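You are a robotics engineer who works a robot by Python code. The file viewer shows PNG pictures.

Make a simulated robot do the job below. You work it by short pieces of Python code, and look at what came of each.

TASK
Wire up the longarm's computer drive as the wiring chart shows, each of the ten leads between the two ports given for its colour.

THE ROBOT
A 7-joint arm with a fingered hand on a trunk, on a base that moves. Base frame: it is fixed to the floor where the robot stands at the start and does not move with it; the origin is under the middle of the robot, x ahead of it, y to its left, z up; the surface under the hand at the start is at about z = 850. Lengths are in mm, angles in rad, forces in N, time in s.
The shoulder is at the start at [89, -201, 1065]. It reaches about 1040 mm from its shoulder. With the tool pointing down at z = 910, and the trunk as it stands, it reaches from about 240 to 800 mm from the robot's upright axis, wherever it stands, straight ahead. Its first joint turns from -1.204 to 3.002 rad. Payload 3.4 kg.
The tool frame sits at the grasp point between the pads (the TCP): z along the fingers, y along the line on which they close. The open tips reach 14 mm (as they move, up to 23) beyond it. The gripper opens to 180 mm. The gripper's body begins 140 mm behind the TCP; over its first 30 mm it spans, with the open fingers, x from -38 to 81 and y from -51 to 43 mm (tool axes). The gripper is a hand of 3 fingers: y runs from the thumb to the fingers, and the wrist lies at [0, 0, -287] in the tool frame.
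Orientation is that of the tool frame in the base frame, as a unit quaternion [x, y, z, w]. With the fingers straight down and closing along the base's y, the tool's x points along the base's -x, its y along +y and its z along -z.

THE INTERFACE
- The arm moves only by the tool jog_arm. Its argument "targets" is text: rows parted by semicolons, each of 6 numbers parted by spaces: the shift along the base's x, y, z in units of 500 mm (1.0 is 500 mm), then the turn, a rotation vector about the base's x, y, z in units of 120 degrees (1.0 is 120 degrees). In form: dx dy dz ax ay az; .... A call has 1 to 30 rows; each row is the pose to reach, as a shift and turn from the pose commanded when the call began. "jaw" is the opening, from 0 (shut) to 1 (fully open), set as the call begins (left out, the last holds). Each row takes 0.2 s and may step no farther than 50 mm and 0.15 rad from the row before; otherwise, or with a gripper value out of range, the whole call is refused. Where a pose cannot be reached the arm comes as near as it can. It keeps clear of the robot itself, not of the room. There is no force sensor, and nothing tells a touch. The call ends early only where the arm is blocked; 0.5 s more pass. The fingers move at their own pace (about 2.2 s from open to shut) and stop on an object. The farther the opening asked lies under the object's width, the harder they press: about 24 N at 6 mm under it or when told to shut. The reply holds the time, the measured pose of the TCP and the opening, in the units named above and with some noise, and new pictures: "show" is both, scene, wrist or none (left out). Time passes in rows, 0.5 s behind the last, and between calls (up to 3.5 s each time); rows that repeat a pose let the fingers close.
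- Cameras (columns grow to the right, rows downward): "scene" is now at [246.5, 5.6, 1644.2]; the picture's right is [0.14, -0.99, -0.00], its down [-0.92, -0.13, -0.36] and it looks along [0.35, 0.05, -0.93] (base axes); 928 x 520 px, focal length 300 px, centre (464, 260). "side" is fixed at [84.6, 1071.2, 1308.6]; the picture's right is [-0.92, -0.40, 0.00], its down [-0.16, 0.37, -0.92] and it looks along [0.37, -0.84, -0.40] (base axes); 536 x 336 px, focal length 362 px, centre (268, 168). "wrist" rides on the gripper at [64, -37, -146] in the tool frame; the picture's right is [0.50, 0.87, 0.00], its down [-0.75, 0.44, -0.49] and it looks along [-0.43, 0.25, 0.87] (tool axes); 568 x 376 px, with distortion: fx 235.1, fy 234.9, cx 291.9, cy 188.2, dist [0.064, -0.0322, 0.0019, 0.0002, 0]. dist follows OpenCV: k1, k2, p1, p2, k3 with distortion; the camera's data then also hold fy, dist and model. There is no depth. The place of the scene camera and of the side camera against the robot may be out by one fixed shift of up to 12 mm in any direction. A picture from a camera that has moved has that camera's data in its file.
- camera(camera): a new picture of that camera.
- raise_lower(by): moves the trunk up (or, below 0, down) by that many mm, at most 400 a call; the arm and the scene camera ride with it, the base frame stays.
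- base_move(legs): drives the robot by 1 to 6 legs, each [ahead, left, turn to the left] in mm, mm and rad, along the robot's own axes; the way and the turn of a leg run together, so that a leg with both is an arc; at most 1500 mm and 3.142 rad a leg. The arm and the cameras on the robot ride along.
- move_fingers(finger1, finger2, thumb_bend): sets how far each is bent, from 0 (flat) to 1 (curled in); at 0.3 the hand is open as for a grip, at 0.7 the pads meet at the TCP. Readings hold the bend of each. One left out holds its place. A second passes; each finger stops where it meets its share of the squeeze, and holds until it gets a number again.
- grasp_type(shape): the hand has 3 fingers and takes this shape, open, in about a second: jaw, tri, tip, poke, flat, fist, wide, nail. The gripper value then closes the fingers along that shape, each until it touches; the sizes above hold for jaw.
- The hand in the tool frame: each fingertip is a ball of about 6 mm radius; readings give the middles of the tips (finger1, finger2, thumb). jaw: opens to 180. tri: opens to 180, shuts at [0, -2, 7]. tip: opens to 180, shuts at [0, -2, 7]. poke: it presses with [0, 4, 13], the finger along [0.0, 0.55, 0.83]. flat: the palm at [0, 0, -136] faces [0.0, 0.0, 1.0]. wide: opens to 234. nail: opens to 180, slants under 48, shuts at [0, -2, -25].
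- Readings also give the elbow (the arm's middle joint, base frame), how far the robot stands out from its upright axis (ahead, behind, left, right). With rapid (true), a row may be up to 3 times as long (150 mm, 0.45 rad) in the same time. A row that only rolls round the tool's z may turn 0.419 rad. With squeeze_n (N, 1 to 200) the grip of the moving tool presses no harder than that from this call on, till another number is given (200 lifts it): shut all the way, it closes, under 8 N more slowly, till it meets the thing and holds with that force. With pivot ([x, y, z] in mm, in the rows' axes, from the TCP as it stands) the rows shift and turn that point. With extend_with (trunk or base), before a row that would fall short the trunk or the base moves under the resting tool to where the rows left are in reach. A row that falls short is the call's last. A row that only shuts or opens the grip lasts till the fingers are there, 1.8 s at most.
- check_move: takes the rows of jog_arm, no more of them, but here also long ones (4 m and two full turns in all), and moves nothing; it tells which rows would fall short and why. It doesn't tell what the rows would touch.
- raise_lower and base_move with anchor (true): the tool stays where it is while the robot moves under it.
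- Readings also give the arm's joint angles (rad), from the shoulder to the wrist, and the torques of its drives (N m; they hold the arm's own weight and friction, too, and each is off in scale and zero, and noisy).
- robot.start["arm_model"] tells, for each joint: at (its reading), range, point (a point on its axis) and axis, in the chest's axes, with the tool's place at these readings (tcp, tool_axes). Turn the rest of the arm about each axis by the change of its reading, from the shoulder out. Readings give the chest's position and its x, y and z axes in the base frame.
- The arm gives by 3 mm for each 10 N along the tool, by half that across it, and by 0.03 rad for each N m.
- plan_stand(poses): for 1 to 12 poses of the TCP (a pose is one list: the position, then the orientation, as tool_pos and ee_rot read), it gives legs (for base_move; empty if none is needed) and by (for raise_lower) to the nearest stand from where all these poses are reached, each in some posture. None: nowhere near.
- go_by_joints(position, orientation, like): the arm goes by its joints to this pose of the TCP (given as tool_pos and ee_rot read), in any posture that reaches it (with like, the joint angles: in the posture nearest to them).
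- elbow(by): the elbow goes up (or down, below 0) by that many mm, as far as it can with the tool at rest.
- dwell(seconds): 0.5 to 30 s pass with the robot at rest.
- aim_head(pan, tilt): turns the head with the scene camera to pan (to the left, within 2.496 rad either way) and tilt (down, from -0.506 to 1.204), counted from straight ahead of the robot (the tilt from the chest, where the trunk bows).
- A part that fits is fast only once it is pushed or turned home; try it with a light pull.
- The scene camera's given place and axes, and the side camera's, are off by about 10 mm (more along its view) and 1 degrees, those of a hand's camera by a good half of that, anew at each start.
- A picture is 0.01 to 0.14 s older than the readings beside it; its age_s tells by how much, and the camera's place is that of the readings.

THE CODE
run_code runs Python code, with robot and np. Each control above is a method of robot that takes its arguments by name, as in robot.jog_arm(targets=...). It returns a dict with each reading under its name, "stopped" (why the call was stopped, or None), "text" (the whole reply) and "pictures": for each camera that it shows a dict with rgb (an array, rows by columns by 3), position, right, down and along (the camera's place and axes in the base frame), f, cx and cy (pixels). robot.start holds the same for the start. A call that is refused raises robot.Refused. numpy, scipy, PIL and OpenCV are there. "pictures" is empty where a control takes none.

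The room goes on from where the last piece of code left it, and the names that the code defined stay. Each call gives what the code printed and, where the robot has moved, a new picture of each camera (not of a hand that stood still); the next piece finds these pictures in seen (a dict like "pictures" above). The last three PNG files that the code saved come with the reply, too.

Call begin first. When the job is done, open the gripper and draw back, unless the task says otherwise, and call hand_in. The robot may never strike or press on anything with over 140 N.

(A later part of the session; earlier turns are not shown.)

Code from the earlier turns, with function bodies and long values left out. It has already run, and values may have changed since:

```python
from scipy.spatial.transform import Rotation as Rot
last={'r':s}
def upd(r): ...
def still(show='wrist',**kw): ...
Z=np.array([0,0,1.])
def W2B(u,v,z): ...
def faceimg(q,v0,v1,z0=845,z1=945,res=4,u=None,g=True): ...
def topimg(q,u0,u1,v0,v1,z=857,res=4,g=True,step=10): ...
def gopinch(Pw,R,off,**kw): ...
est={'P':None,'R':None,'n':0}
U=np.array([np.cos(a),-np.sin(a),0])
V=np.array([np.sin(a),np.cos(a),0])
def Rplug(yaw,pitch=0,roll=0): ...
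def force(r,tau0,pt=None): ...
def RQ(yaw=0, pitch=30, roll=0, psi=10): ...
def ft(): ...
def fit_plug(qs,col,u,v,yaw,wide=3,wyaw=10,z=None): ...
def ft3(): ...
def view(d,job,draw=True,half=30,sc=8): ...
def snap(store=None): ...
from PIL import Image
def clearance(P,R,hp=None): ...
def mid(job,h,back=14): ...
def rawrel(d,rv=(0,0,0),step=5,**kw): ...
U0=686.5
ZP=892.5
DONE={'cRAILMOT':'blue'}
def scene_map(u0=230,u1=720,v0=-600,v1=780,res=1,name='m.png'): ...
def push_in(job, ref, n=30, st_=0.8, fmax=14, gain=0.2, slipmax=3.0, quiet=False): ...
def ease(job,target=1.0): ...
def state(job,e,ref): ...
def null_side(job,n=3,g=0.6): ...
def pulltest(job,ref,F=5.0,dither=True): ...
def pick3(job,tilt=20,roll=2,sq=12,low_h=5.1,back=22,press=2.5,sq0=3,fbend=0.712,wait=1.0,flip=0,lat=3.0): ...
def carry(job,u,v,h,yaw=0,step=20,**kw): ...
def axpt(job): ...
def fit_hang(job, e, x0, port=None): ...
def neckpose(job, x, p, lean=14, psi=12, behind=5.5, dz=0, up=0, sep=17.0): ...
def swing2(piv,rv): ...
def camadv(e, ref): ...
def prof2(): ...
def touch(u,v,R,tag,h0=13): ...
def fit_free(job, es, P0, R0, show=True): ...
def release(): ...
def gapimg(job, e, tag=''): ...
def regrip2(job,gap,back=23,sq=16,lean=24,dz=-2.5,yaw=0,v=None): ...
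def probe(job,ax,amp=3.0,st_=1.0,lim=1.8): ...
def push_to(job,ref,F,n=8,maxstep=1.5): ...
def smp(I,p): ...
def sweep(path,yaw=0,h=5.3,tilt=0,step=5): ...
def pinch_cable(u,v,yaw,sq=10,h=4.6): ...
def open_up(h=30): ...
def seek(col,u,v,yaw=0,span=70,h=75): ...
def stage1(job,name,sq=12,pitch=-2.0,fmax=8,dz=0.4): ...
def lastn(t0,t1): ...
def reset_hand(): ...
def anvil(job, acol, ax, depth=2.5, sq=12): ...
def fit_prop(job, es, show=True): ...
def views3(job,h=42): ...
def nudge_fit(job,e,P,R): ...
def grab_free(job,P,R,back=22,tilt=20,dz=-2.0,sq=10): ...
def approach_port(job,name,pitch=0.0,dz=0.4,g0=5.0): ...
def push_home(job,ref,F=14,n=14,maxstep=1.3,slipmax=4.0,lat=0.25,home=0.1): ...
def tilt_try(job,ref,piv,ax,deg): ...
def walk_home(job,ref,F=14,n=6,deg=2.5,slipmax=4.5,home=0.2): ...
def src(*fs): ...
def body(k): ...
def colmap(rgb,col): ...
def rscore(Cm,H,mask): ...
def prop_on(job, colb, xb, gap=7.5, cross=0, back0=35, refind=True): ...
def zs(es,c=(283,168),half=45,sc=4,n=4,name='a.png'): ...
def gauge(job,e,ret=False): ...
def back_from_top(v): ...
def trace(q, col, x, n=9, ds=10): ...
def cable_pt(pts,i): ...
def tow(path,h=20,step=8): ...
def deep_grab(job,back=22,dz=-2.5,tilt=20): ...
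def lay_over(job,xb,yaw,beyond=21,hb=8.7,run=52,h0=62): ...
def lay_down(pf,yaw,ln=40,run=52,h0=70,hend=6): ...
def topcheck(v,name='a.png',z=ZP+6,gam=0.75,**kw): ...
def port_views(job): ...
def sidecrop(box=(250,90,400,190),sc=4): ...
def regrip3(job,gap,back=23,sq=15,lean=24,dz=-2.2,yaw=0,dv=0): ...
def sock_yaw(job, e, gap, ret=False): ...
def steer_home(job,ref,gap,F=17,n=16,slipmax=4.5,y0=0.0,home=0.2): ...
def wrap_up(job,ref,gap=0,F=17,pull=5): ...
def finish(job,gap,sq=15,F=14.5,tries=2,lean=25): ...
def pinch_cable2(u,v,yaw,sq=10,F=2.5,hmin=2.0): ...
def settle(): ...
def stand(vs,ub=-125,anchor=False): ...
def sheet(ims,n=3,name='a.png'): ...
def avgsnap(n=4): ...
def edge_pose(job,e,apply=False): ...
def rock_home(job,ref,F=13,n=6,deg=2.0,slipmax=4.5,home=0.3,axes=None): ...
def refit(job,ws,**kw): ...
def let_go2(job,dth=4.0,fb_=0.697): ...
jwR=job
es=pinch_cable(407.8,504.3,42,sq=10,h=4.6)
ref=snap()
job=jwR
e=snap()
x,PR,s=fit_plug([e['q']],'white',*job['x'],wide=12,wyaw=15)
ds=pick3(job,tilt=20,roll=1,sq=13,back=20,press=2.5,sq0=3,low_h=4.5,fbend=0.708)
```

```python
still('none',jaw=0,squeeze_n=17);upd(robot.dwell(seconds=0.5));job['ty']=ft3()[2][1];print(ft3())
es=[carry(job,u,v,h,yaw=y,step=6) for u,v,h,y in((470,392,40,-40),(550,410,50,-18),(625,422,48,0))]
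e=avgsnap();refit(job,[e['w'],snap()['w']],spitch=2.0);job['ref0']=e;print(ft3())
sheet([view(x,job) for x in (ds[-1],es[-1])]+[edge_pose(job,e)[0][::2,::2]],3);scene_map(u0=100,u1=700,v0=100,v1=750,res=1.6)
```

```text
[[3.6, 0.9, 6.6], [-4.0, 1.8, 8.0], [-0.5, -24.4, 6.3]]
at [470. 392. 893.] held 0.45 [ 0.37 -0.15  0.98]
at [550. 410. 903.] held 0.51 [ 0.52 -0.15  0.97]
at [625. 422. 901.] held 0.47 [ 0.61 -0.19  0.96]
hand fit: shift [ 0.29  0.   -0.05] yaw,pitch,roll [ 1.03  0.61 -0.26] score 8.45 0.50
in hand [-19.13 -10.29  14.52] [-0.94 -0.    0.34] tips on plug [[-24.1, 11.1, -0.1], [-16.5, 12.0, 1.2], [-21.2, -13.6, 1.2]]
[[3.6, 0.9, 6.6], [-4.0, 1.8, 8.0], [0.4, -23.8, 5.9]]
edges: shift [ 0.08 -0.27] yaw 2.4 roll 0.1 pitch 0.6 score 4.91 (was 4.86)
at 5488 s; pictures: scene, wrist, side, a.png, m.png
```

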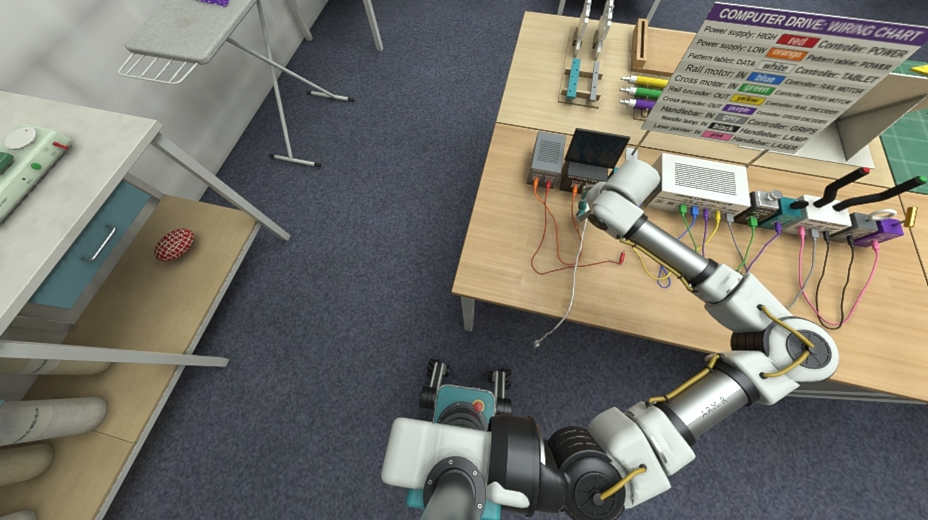

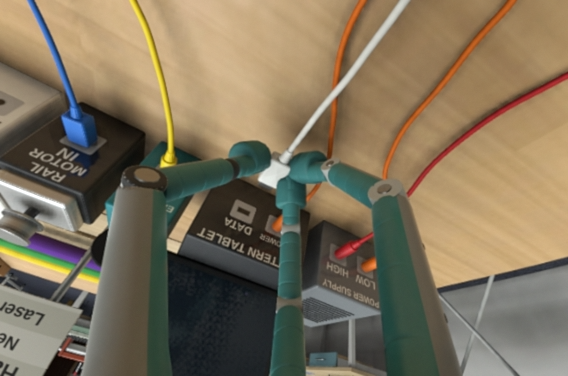

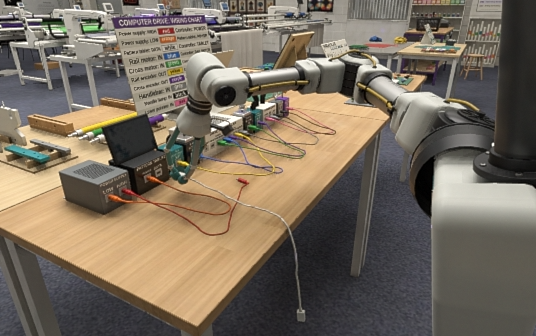

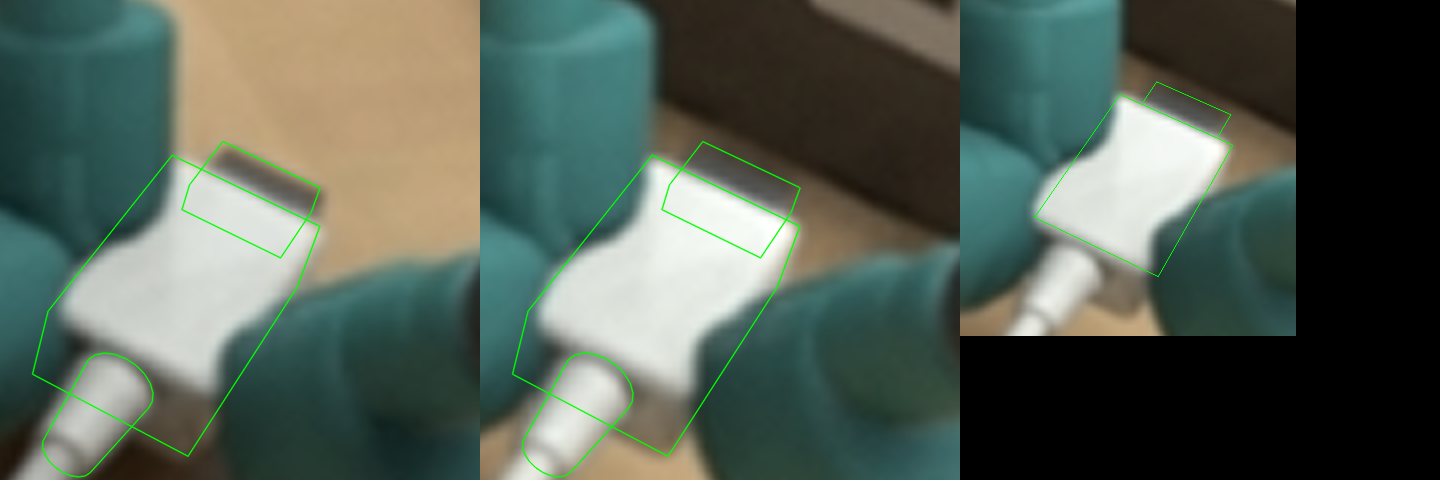

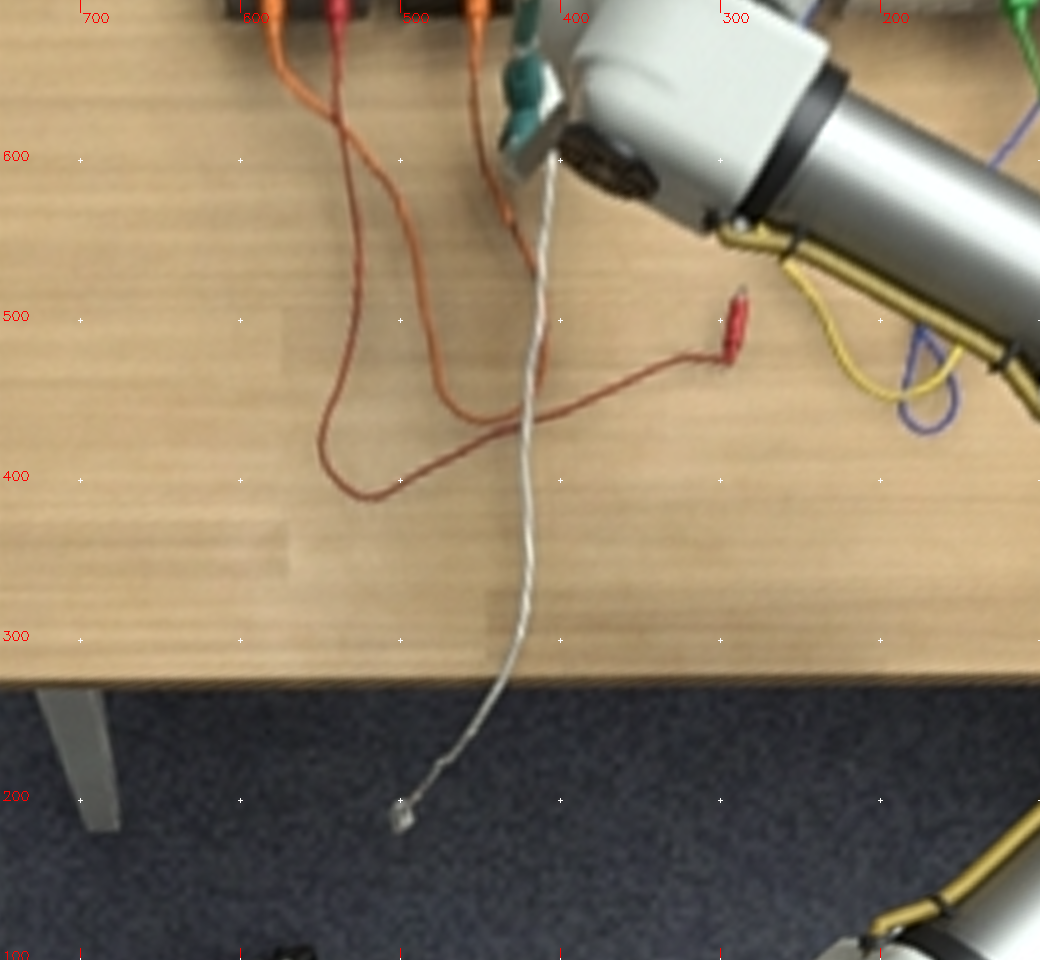

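```python
job['Rin']=job['Rin']*Rot.from_euler('z',1.0,degrees=True);job['frozen']=True
ref=approach_port(job,'tabDATA',pitch=-0.3,dz=0.1,g0=5);print(ft3(),job['port']);sheet([view(ref,job),faceimg(ref['q'],370,490,860,935,res=6),edge_pose(job,avgsnap())[0][::2,::2]],3)
```

```text
at [646. 424. 892.] held 0.47 [ 0.02 -0.03  1.  ]
18 hole [423.43 891.89   0.97]
11 hole [423.91 891.81   0.96]
[[3.6, 0.9, 6.6], [-4.0, 1.8, 8.0], [0.4, -23.8, 5.9]] (np.float64(423.66884917765856), np.float64(891.8496228933334))
edges: shift [-0.06 -0.5 ] yaw 0.7 roll -0.1 pitch 0.3 score 5.17 (was 5.06)
at 5498 s; pictures: scene, wrist, side, a.png
```

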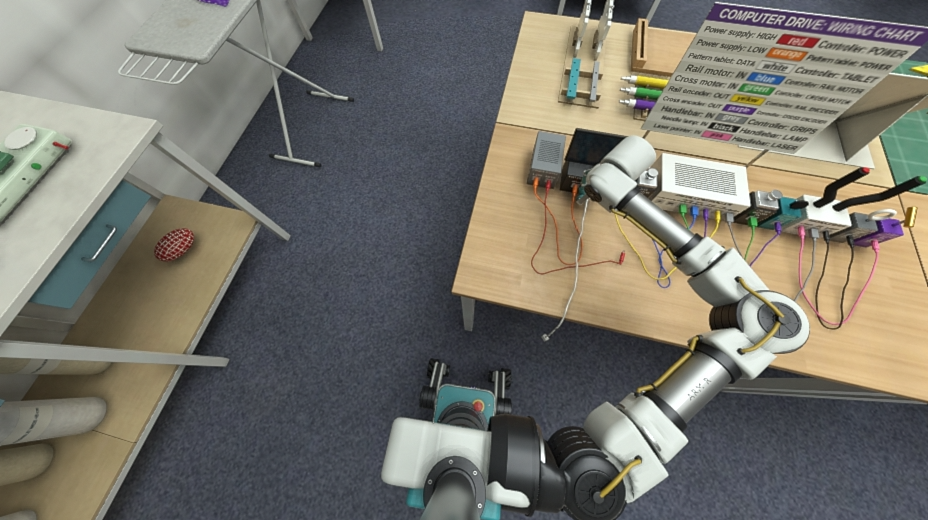

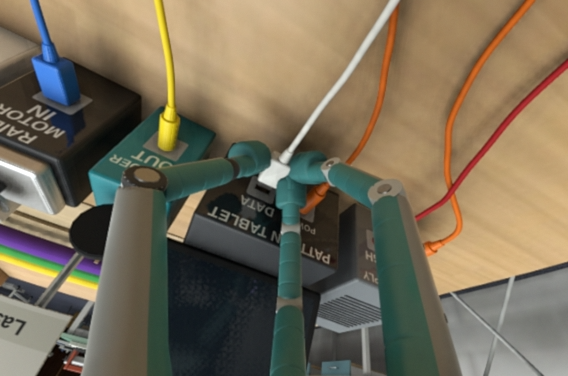

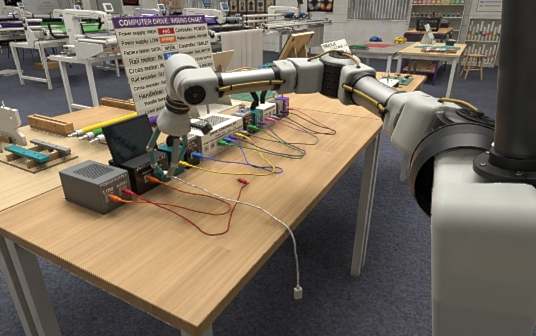

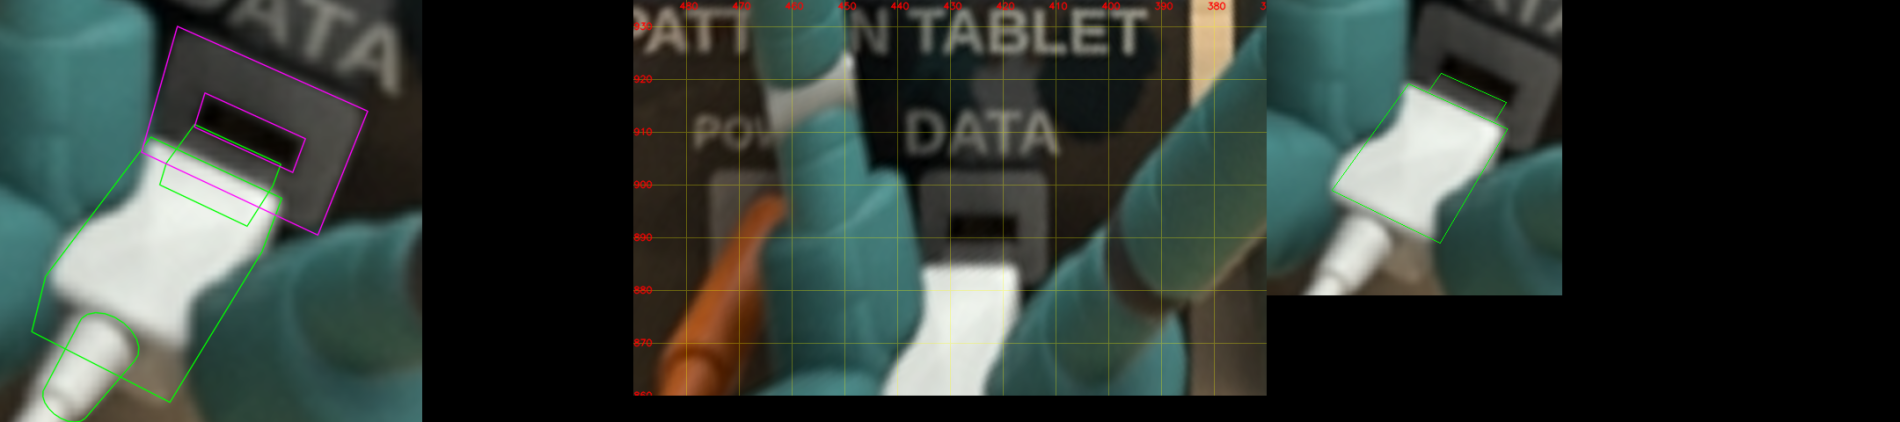

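```python
seq=push_in(job,ref,n=22,st_=.9,fmax=8,gain=.15,slipmax=2);g=gauge(job,seq[-1]);y,im=sock_yaw(job,seq[-1],np.clip(g,0,8.5),True);print(g,y);sheet([view(x,job) for x in (seq[len(seq)//2],seq[-1])]+[im,gauge(job,seq[-1],True)[1]],4)
```

```text
cmd -4.1 depth -4.5 slip 0.0 (1.00) F [-1.1  0.1  0.7] v,z [-0.   0.2]
cmd -3.2 depth -3.1 slip 0.0 (1.00) F [ 0.5 -0.  -0.8] v,z [-0.   0.2]
cmd -2.3 depth -2.4 slip 0.1 (1.00) F [-0.2 -0.1  0.1] v,z [-0.   0.2]
cmd -1.4 depth -1.6 slip 0.1 (1.00) F [-0.4  0.   0.2] v,z [-0.   0.2]
cmd -0.5 depth -1.0 slip 0.1 (1.00) F [-1. -0. -0.] v,z [-0.   0.2]
cmd 0.4 depth -0.1 slip 0.2 (0.99) F [-1.1 -0.1 -0.6] v,z [-0.   0.2]
cmd 1.3 depth 0.1 slip 0.3 (0.99) F [-2.8 -0.1  0.4] v,z [-0.   0.2]
cmd 2.2 depth 0.4 slip 0.5 (0.98) F [-4.  -0.   0.3] v,z [-0.   0.2]
cmd 3.1 depth 0.3 slip 0.8 (0.98) F [-6.   0.7  0.7] v,z [-0.   0.2]
cmd 4.0 depth 1.3 slip 0.8 (0.98) F [-5.7  0.6  0.4] v,z [-0.   0.2]
cmd 4.9 depth 1.3 slip 0.9 (0.98) F [-8.   0.3  0.9] v,z [-0.   0.2]
end: force peak 8.0 depth 1.3
6.2 -0.7540742390617973
at 5507 s; pictures: scene, wrist, side, a.png
```

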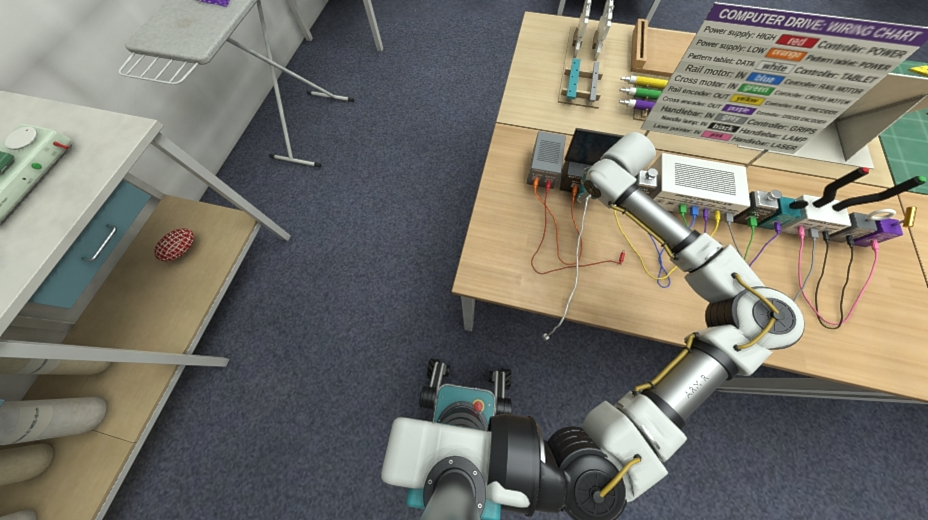

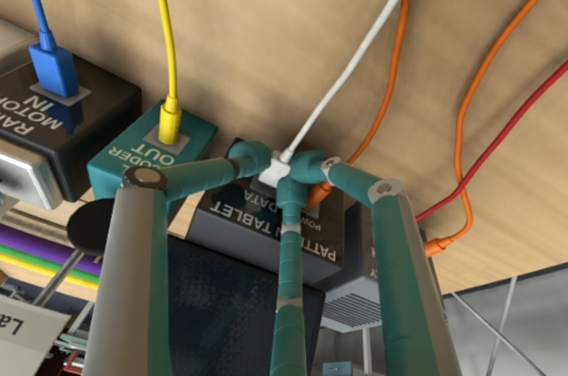

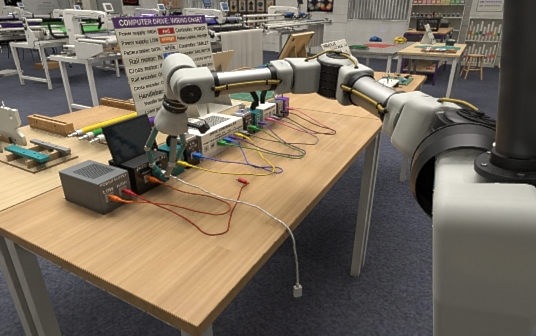

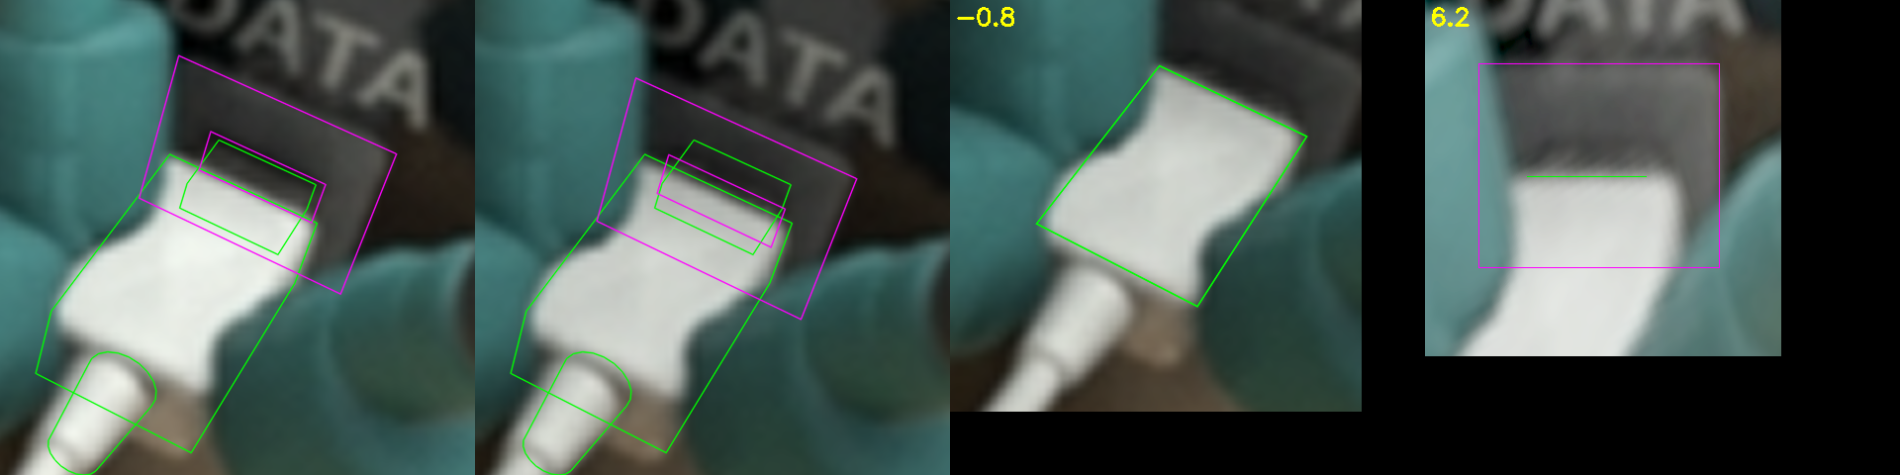

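```python
ease(job,3);still('none',jaw=0,squeeze_n=20);upd(robot.dwell(seconds=0.5));job['ty']=ft3()[2][1];print(ft3())
why,g=rock_home(job,ref,F=15,n=6,deg=2.3,home=0.3,axes=[U,Z,V])
```

```text
[[2.9, 1.8, 7.1], [-2.6, 1.6, 7.0], [0.4, -23.8, 5.9]]
push [-14.   -0.1   1.6] slip 1.4 depth 3.2 gauge 4.4 | rock [-14.3   0.    1.4] slip 1.6 depth 2.8 gauge 4.1 yaw 0.3 [0.4, -23.8, 5.9]
push [-14.3   0.    1.4] slip 1.6 depth 2.8 gauge 4.1 | rock [-11.9   0.    1.1] slip 1.8 depth 3.5 gauge 4.1 yaw -0.9 [-0.8, -24.6, 6.1]
push [-15.7  -0.3   1.6] slip 2.0 depth 3.2 gauge 4.0 | rock [-14.8  -0.4   1.2] slip 2.6 depth 2.9 gauge 4.1 yaw 2.1 [-0.8, -24.6, 6.1]
push [-14.8  -0.4   1.2] slip 2.6 depth 2.9 gauge 4.1 | rock [-13.7  -0.8   1.7] slip 2.5 depth 3.4 gauge 4.0 yaw 1.4 [-0.8, -24.6, 6.1]
push [-16.1  -0.6   1.9] slip 2.7 depth 3.7 gauge 3.6 | rock [-16.3  -0.7   1.8] slip 3.1 depth 3.2 gauge 3.7 yaw 1.8 [-0.8, -24.6, 6.1]
push [-16.3  -0.7   1.8] slip 3.1 depth 3.2 gauge 3.7 | rock [-13.2  -1.9   1.2] slip 3.4 depth 4.0 gauge 3.6 yaw 5.0 [-0.8, -24.6, 6.1]
end: steps
at 5527 s; pictures: scene, wrist, side, a.png
```

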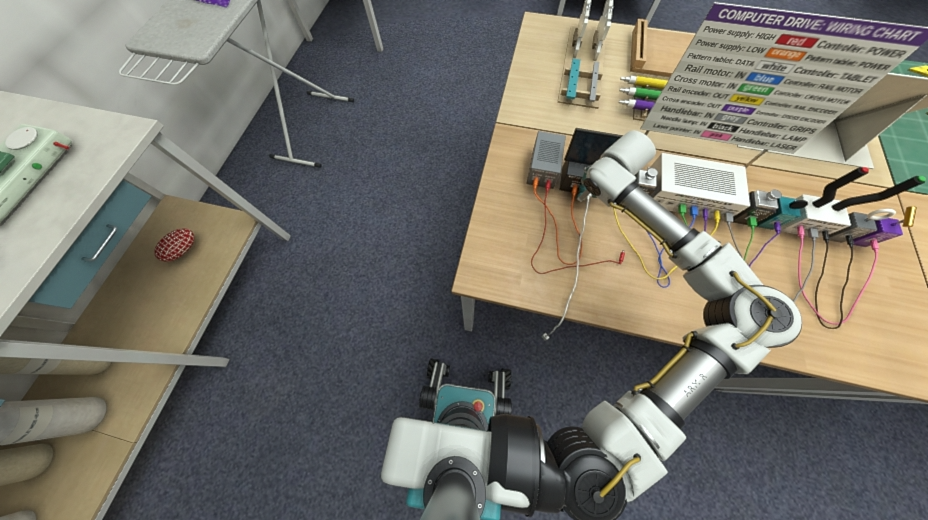

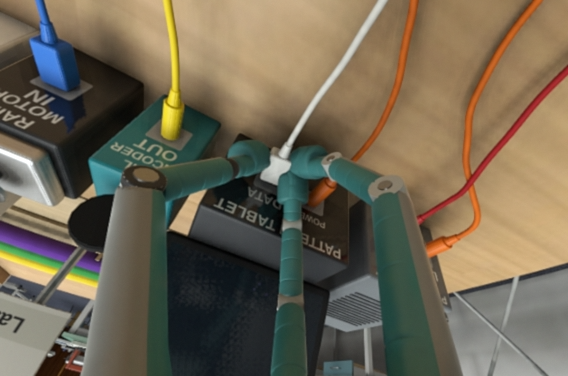

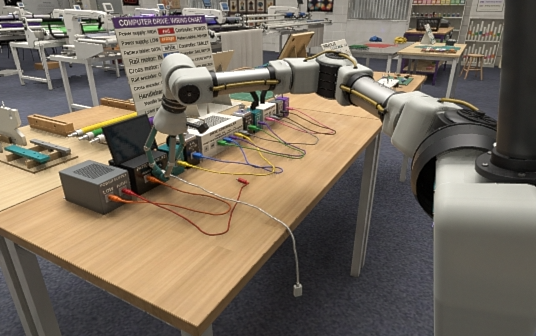

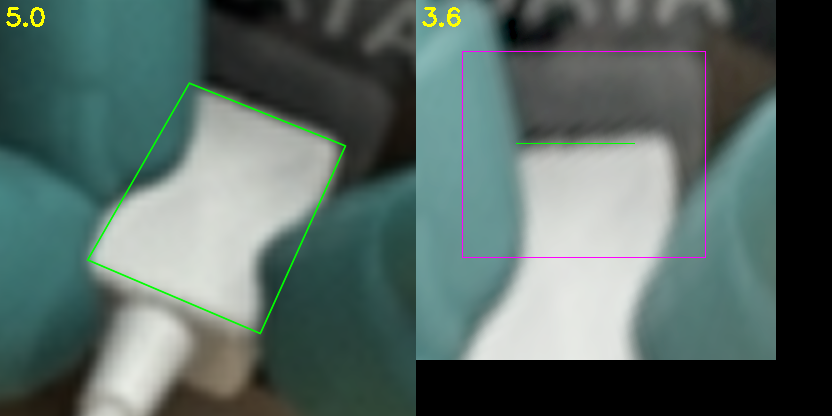

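```python
print(ease(job,4));piv=W2B(U0+1,job['port'][0],ZP-0.3);e=snap();y=sock_yaw(job,e,4.2);print(y)
swing2(piv,Z*np.radians(-(y+1.0)));e=snap();print('yaw',sock_yaw(job,e,4.2),np.round(force(e['r'],job['tau0']),1),gauge(job,e))
seq,why,g=steer_home(job,ref,4.2,F=19,n=12,slipmax=5.2,y0=-0.5);e=snap();sheet([sock_yaw(job,e,np.clip(gauge(job,e),0,5),True)[1],gauge(job,e,True)[1]],3)
```

```text
[-3.95 -2.57  0.61]
3.0331567768050367
yaw 2.98539886196499 [-5.  -2.8  0.6] 3.8
 F [-4.8 -3.8  0.8] slip 2.5 depth 3.0 gauge 3.8 yaw 1.8 [-0.8, -24.6, 6.1]
 F [-4.6 -4.2  0.7] slip 2.5 depth 3.1 gauge 3.9 yaw -2.7 [-0.8, -24.6, 6.1]
 F [-4.7 -4.3  0.9] slip 2.5 depth 3.1 gauge 4.0 yaw 0.3 [-0.8, -24.6, 6.1]
 F [-8.  -3.3  1.2] slip 2.7 depth 2.9 gauge 3.8 yaw -1.4 [-0.8, -24.6, 6.1]
 F [-10.8  -3.3   1.4] slip 2.9 depth 3.0 gauge 3.8 yaw -0.5 [-0.8, -24.6, 6.1]
 F [-13.3  -3.3   1.7] slip 3.2 depth 3.1 gauge 3.8 yaw 3.0 [0.2, -24.8, 6.3]
 F [-13.   -3.5   1.4] slip 3.2 depth 3.2 gauge 3.7 yaw 1.2 [0.2, -24.8, 6.3]
 F [-16.   -3.3   2. ] slip 3.5 depth 3.1 gauge 3.6 yaw 2.1 [0.2, -24.8, 6.3]
 F [-15.8  -4.8   1.9] slip 3.6 depth 3.0 gauge 3.6 yaw 2.1 [0.2, -24.8, 6.3]
 F [-15.8  -4.7   1.6] slip 3.6 depth 3.0 gauge 3.6 yaw 2.7 [-0.2, -25.4, 6.4]
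 F [-12.9  -5.1   0. ] slip 3.4 depth 4.2 gauge 3.6 yaw 2.6 [-0.2, -25.4, 6.4]
 F [-13.5  -5.1   0.1] slip 3.3 depth 4.1 gauge 3.6 yaw 2.7 [-0.2, -25.4, 6.4]
end: steps
at 5539 s; pictures: scene, wrist, side, a.png
```

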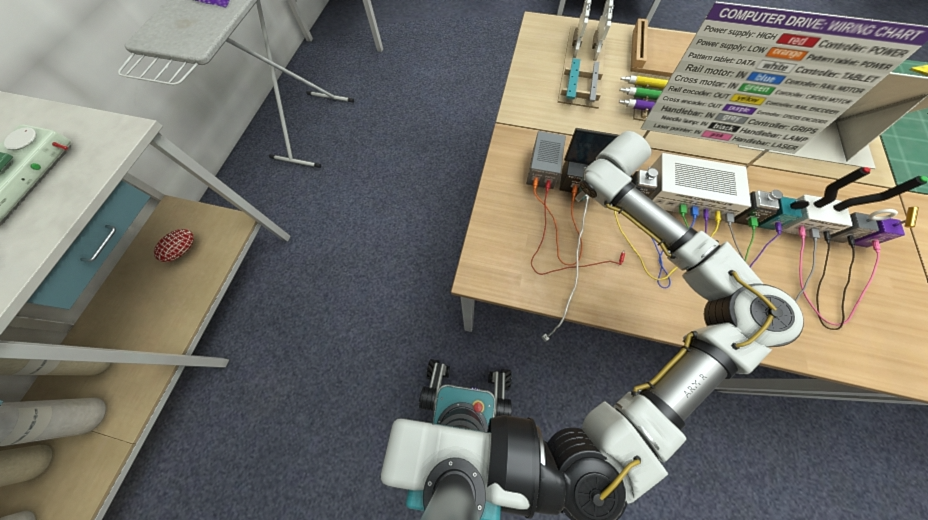

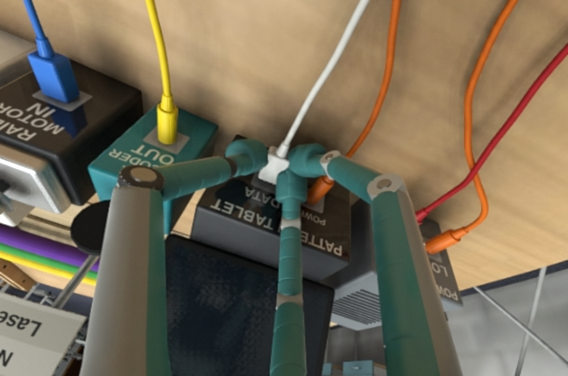

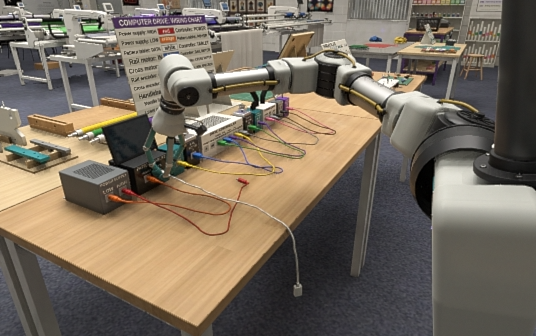

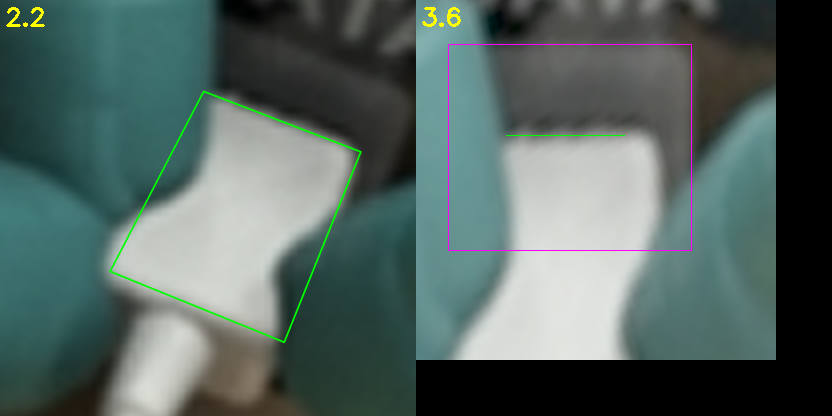

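```python
print(null_side(job,n=4));e=snap();print(sock_yaw(job,e,3.6),ft3(),clearance(est['P']+U*0.3*force(e['r'],job['tau0'])[0],est['R']))
why,g=rock_home(job,ref,F=19,n=4,deg=2.5,slipmax=5.2,home=0.3,axes=[Z,V,U])
```

```text
[-14.8  -0.6  -0.2]
2.0941070761988767 [[6.8, -2.0, 7.5], [1.7, -1.0, 6.1], [0.6, -25.8, 6.4]] (2.3952503540397263, 32.35042185267537)
push [-19.   -0.7   2. ] slip 5.1 depth 2.9 gauge 3.5 | rock [-16.9  -0.3   2.8] slip 6.1 depth 2.6 gauge 3.6 yaw 2.5 [0.0, -24.6, 5.8]
end: slip
at 5547 s; pictures: scene, wrist, side, a.png
```

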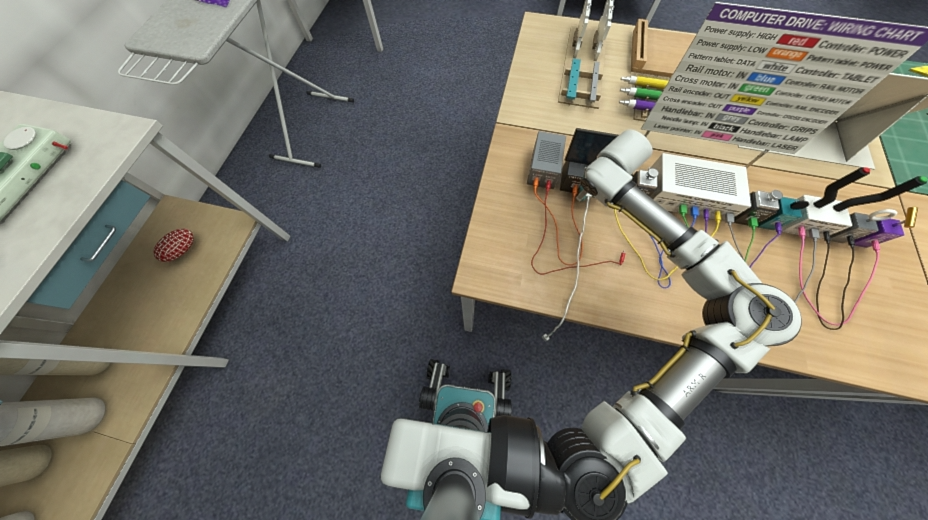

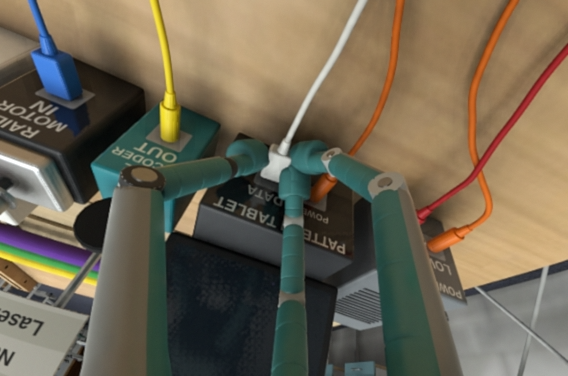

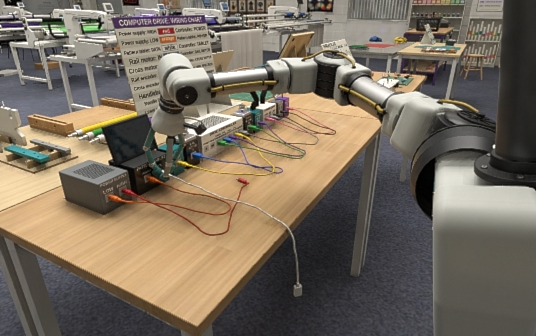

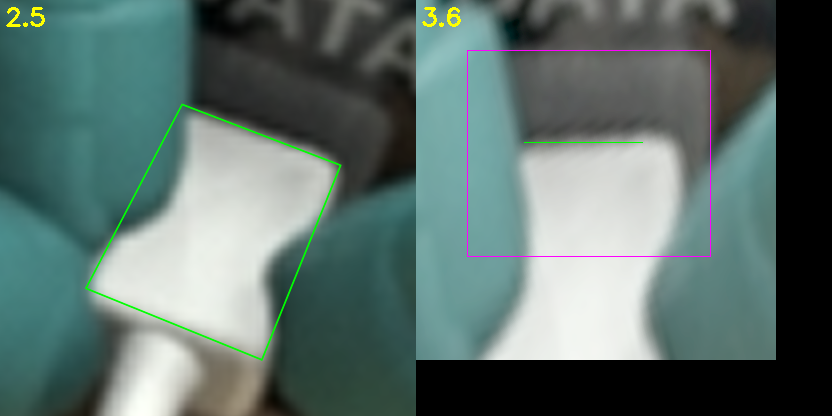

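```python
print(ease(job,0.3));let_go2(job);es=port_views(job);P,R,pit,yw=fit_free(job,es,W2B(U0-4.5,job['port'][0],ZP),Rplug(3));im=topcheck(423,name='b.png',z=ZP+3,w=45,res=12)
```

```text
[ 0.01 -2.39 -0.28]
front [-5.4 -0.7  0.6] pitch 3.1 yaw 3.2 score 6.15 [array([ 0.5, -0.1]), array([1.9, 0.4]), array([0. , 0.7])]
at 5572 s; pictures: scene, wrist, side, a.png, b.png
```

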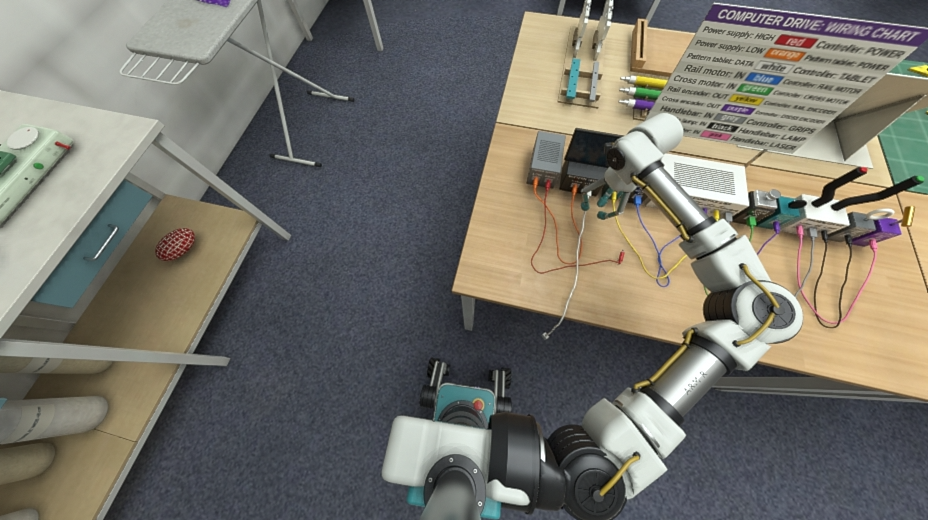

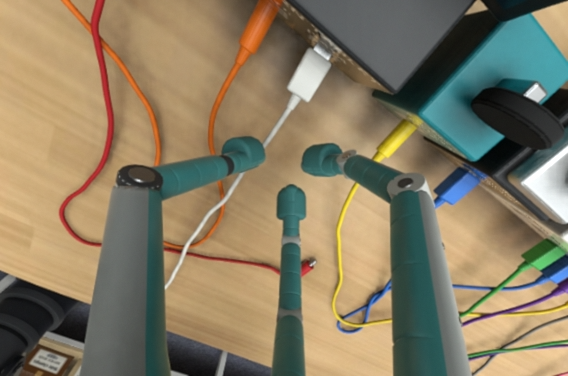

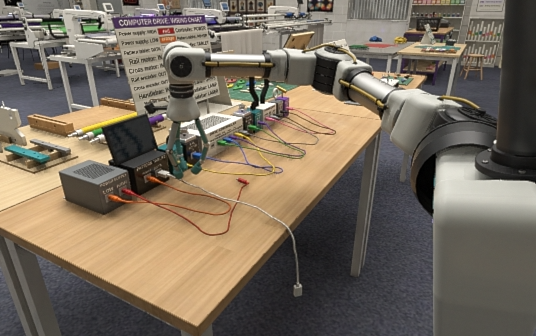

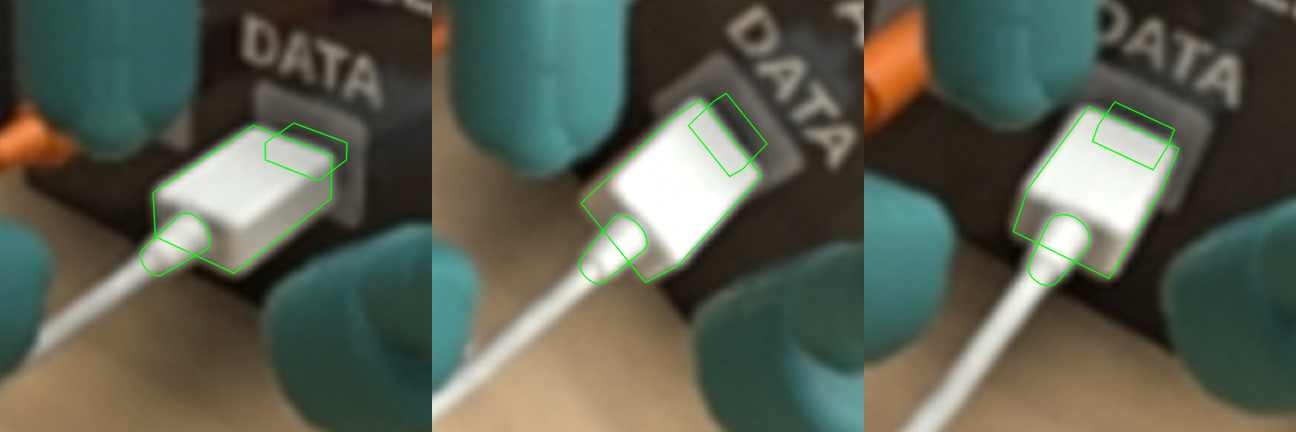

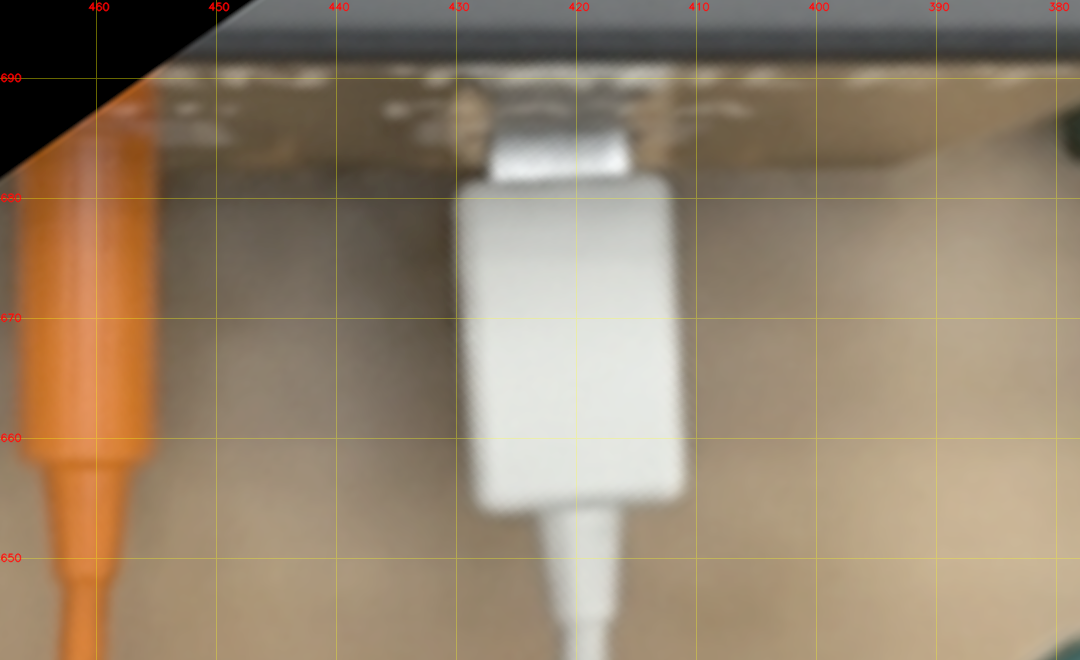

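```python
def bal_push(job,ref,F=18,k=0.35,n=16,slipmax=5.0,st=1.2,home=0.3):
    # push; the hand turns clockwise about the grip as the force rises, so that thumb and fingers share it
    why='steps';job.setdefault('turn',0.);e=snap();g=gauge(job,e)
    for i in range(n):
        f=force(last['r'],job['tau0']);s_=np.clip(0.42*(F+f[0]),0,st)
        if -f[0]>F-0.7 and i>0: why='force';break
        if clearance(est['P']+U*(s_+0.3*f[0]),est['R'])[0]<0.3: why='clearance';break
        want=k*min(F,max(0,-f[0])+2.2*s_);dt=np.clip(want-job['turn'],0,1.2);job['turn']+=dt
        lat=np.clip(0.3*np.sign(f)*np.maximum(abs(f)-0.4-0.03*abs(f[0]),0),-.5,.5)
        c=est['P']+est['R'].apply([0,-10.5,7]);Rs=Rot.from_rotvec(-Z*np.radians(dt))
        rawrel(U*s_+V*lat[1]+Z*(lat[2]-0.05*s_)+c+Rs.apply(est['P']-c)-est['P'],-Z*np.radians(dt));e=snap();f,sl,dp=state(job,e,ref);g=gauge(job,e)
        print(' F',np.round(f,1),'turn %.1f slip %.1f gauge %.1f yaw %.1f'%(job['turn'],sl,g,sock_yaw(job,e,np.clip(g,0,9))),ft3())
        if ft3()[2][1]>job['ty']+3.5: why='lost';break
        if sl>slipmax: why='slip';break
        if g<=home and -f[0]>12: why='home';break
    print('end:',why);sheet([sock_yaw(job,e,np.clip(g,0,9),True)[1],gauge(job,e,True)[1]],2);return why,g
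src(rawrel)
g=regrip3(job,4.2,back=21.5,sq=20,lean=25,dz=-0.4,yaw=3.5);print(null_side(job))
e=snap();print('yaw',sock_yaw(job,e,4.2),gauge(job,e));rawrel(-U*1.2);piv=W2B(U0+1,job['port'][0],ZP-0.3)
swing2(piv,Z*np.radians(-3.8));print(null_side(job));e=snap();print('yaw',sock_yaw(job,e,5),gauge(job,e),np.round(force(e['r'],job['tau0']),1));ref=snap();job['ref']=ref;job['turn']=0
sheet([sock_yaw(job,x,4.5,True)[1] for x in (g[1],g[2],ref)]+[gauge(job,ref,True)[1]],4)
```

```text
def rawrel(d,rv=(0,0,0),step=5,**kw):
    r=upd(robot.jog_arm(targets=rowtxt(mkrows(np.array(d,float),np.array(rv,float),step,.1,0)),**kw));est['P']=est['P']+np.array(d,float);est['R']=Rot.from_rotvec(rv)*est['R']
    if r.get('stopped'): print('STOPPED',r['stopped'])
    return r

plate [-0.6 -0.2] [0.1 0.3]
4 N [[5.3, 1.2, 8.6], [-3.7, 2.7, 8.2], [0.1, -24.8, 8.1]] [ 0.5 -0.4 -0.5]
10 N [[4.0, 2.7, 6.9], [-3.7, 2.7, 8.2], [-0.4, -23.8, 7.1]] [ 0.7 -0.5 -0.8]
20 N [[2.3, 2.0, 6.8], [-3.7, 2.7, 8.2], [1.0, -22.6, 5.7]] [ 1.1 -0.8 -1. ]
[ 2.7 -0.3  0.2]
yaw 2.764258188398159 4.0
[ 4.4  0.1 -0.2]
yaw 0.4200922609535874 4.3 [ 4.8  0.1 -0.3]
at 5591 s; pictures: scene, wrist, side, a.png
```

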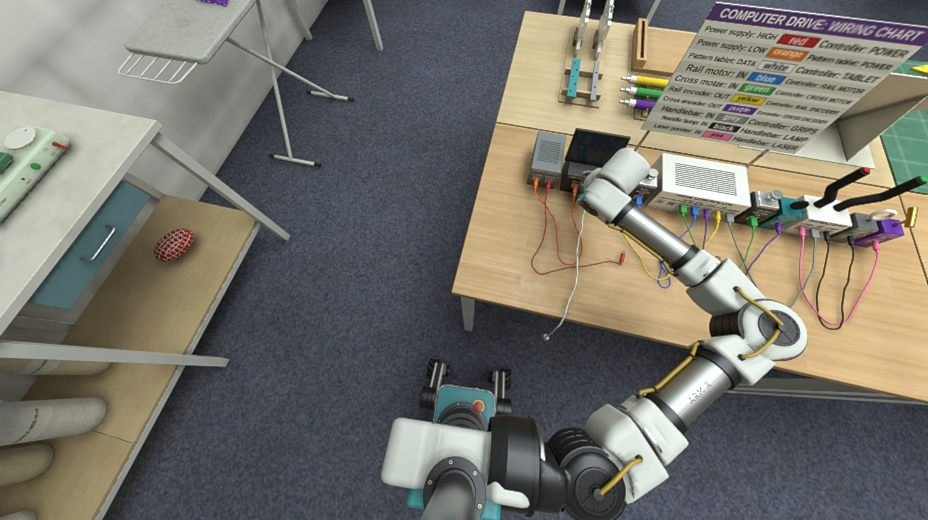

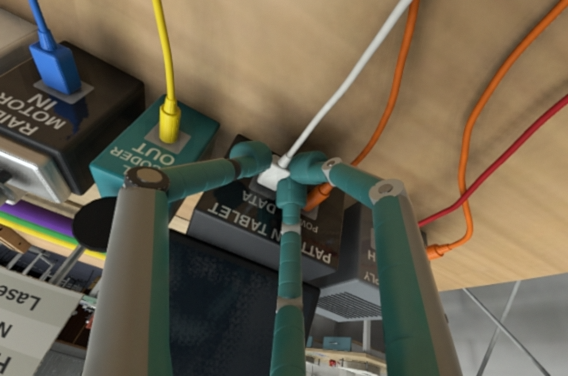

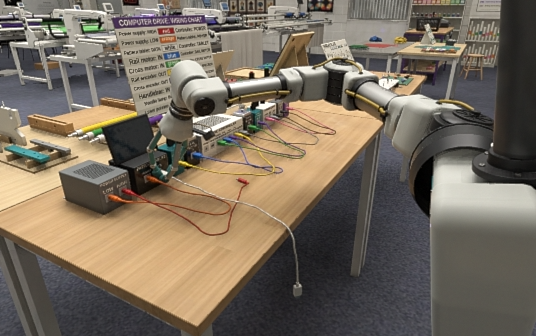

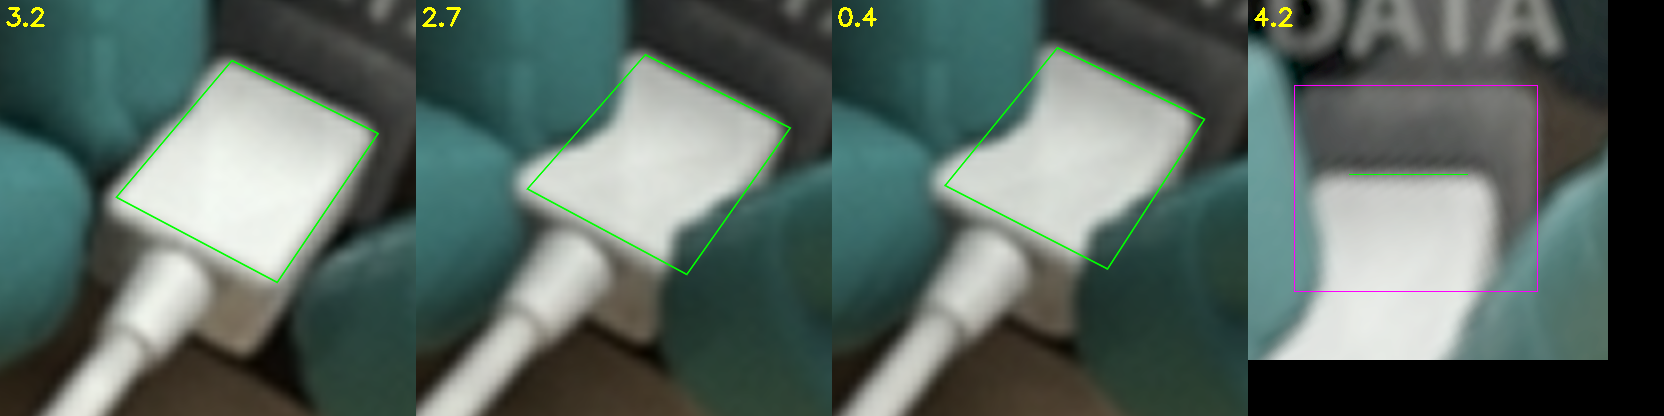

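```python
why,g=bal_push(job,ref,F=18,k=0.25,n=18)
```

```text
F [ 3.1 -0.9 -0.6] turn 0.7 slip 0.1 gauge 4.1 yaw -0.8 [[2.3, 2.0, 6.8], [-3.7, 2.7, 8.2], [0.0, -22.7, 6.4]]
 F [-0.2 -0.5  0.3] turn 0.7 slip 0.3 gauge 4.3 yaw -0.6 [[2.3, 2.0, 6.8], [-4.0, 2.0, 7.5], [0.0, -22.7, 6.4]]
 F [-3.5 -0.7  0.7] turn 0.7 slip 0.6 gauge 4.2 yaw -1.1 [[5.1, 2.2, 7.5], [-3.8, 1.8, 6.6], [0.0, -22.7, 6.4]]
 F [-5.9  0.5  0.8] turn 1.5 slip 0.8 gauge 4.1 yaw -1.6 [[5.1, 2.2, 7.5], [-3.8, 1.8, 6.6], [0.0, -22.7, 6.4]]
 F [-7.6  1.  -0.2] turn 2.1 slip 1.1 gauge 4.0 yaw -0.8 [[5.1, 2.2, 7.5], [-3.8, 1.8, 6.6], [0.0, -22.7, 6.4]]
 F [-10.2   1.1   0.7] turn 2.6 slip 1.5 gauge 4.2 yaw -0.5 [[5.1, 2.2, 7.5], [-1.9, 1.9, 7.5], [0.0, -22.7, 6.4]]
 F [-13.2   1.2   0.5] turn 3.2 slip 1.9 gauge 4.1 yaw 0.3 [[5.3, 2.6, 7.1], [-1.9, 1.9, 7.5], [0.0, -22.7, 6.4]]
 F [-14.7   0.7   0.4] turn 4.0 slip 2.4 gauge 4.2 yaw -3.4 [[5.3, 2.6, 7.1], [-2.2, 2.2, 6.2], [0.0, -22.7, 6.4]]
 F [-15.7   0.3   0.7] turn 4.3 slip 2.7 gauge 4.0 yaw -0.5 [[4.8, 1.6, 6.8], [-1.3, 1.4, 6.0], [0.0, -22.7, 6.4]]
 F [-16.4   0.6   0.7] turn 4.5 slip 3.5 gauge 3.9 yaw -0.6 [[6.5, 0.9, 7.0], [-1.3, 1.4, 6.0], [0.0, -22.7, 6.4]]
 F [-17.2  -0.3   2.1] turn 4.5 slip 3.6 gauge 4.0 yaw -5.7 [[6.5, 0.9, 7.0], [-1.3, 1.4, 6.0], [0.0, -22.7, 6.4]]
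 F [-16.5  -0.5   1. ] turn 4.5 slip 4.3 gauge 3.9 yaw -0.3 [[6.1, 1.4, 8.1], [-0.1, 1.4, 5.6], [0.0, -22.7, 6.4]]
 F [-16.7  -0.5   1.2] turn 4.5 slip 4.3 gauge 3.7 yaw -5.7 [[6.1, 1.4, 8.1], [0.1, 1.7, 6.0], [0.0, -22.7, 6.4]]
 F [-16.8  -0.6   0.8] turn 4.5 slip 4.9 gauge 3.3 yaw 0.5 [[7.2, 0.8, 7.3], [0.4, 1.2, 6.5], [0.0, -22.7, 6.4]]
 F [-17.   -0.4   1. ] turn 4.5 slip 4.8 gauge 3.2 yaw -1.5 [[7.2, 0.8, 7.3], [0.4, 1.2, 6.5], [0.0, -22.7, 6.4]]
 F [-17.8  -0.8   1.3] turn 4.5 slip 5.2 gauge 2.9 yaw -3.6 [[7.2, 0.8, 7.3], [0.6, 1.0, 5.1], [0.1, -24.2, 5.3]]
end: slip
at 5605 s; pictures: scene, wrist, side, a.png
```

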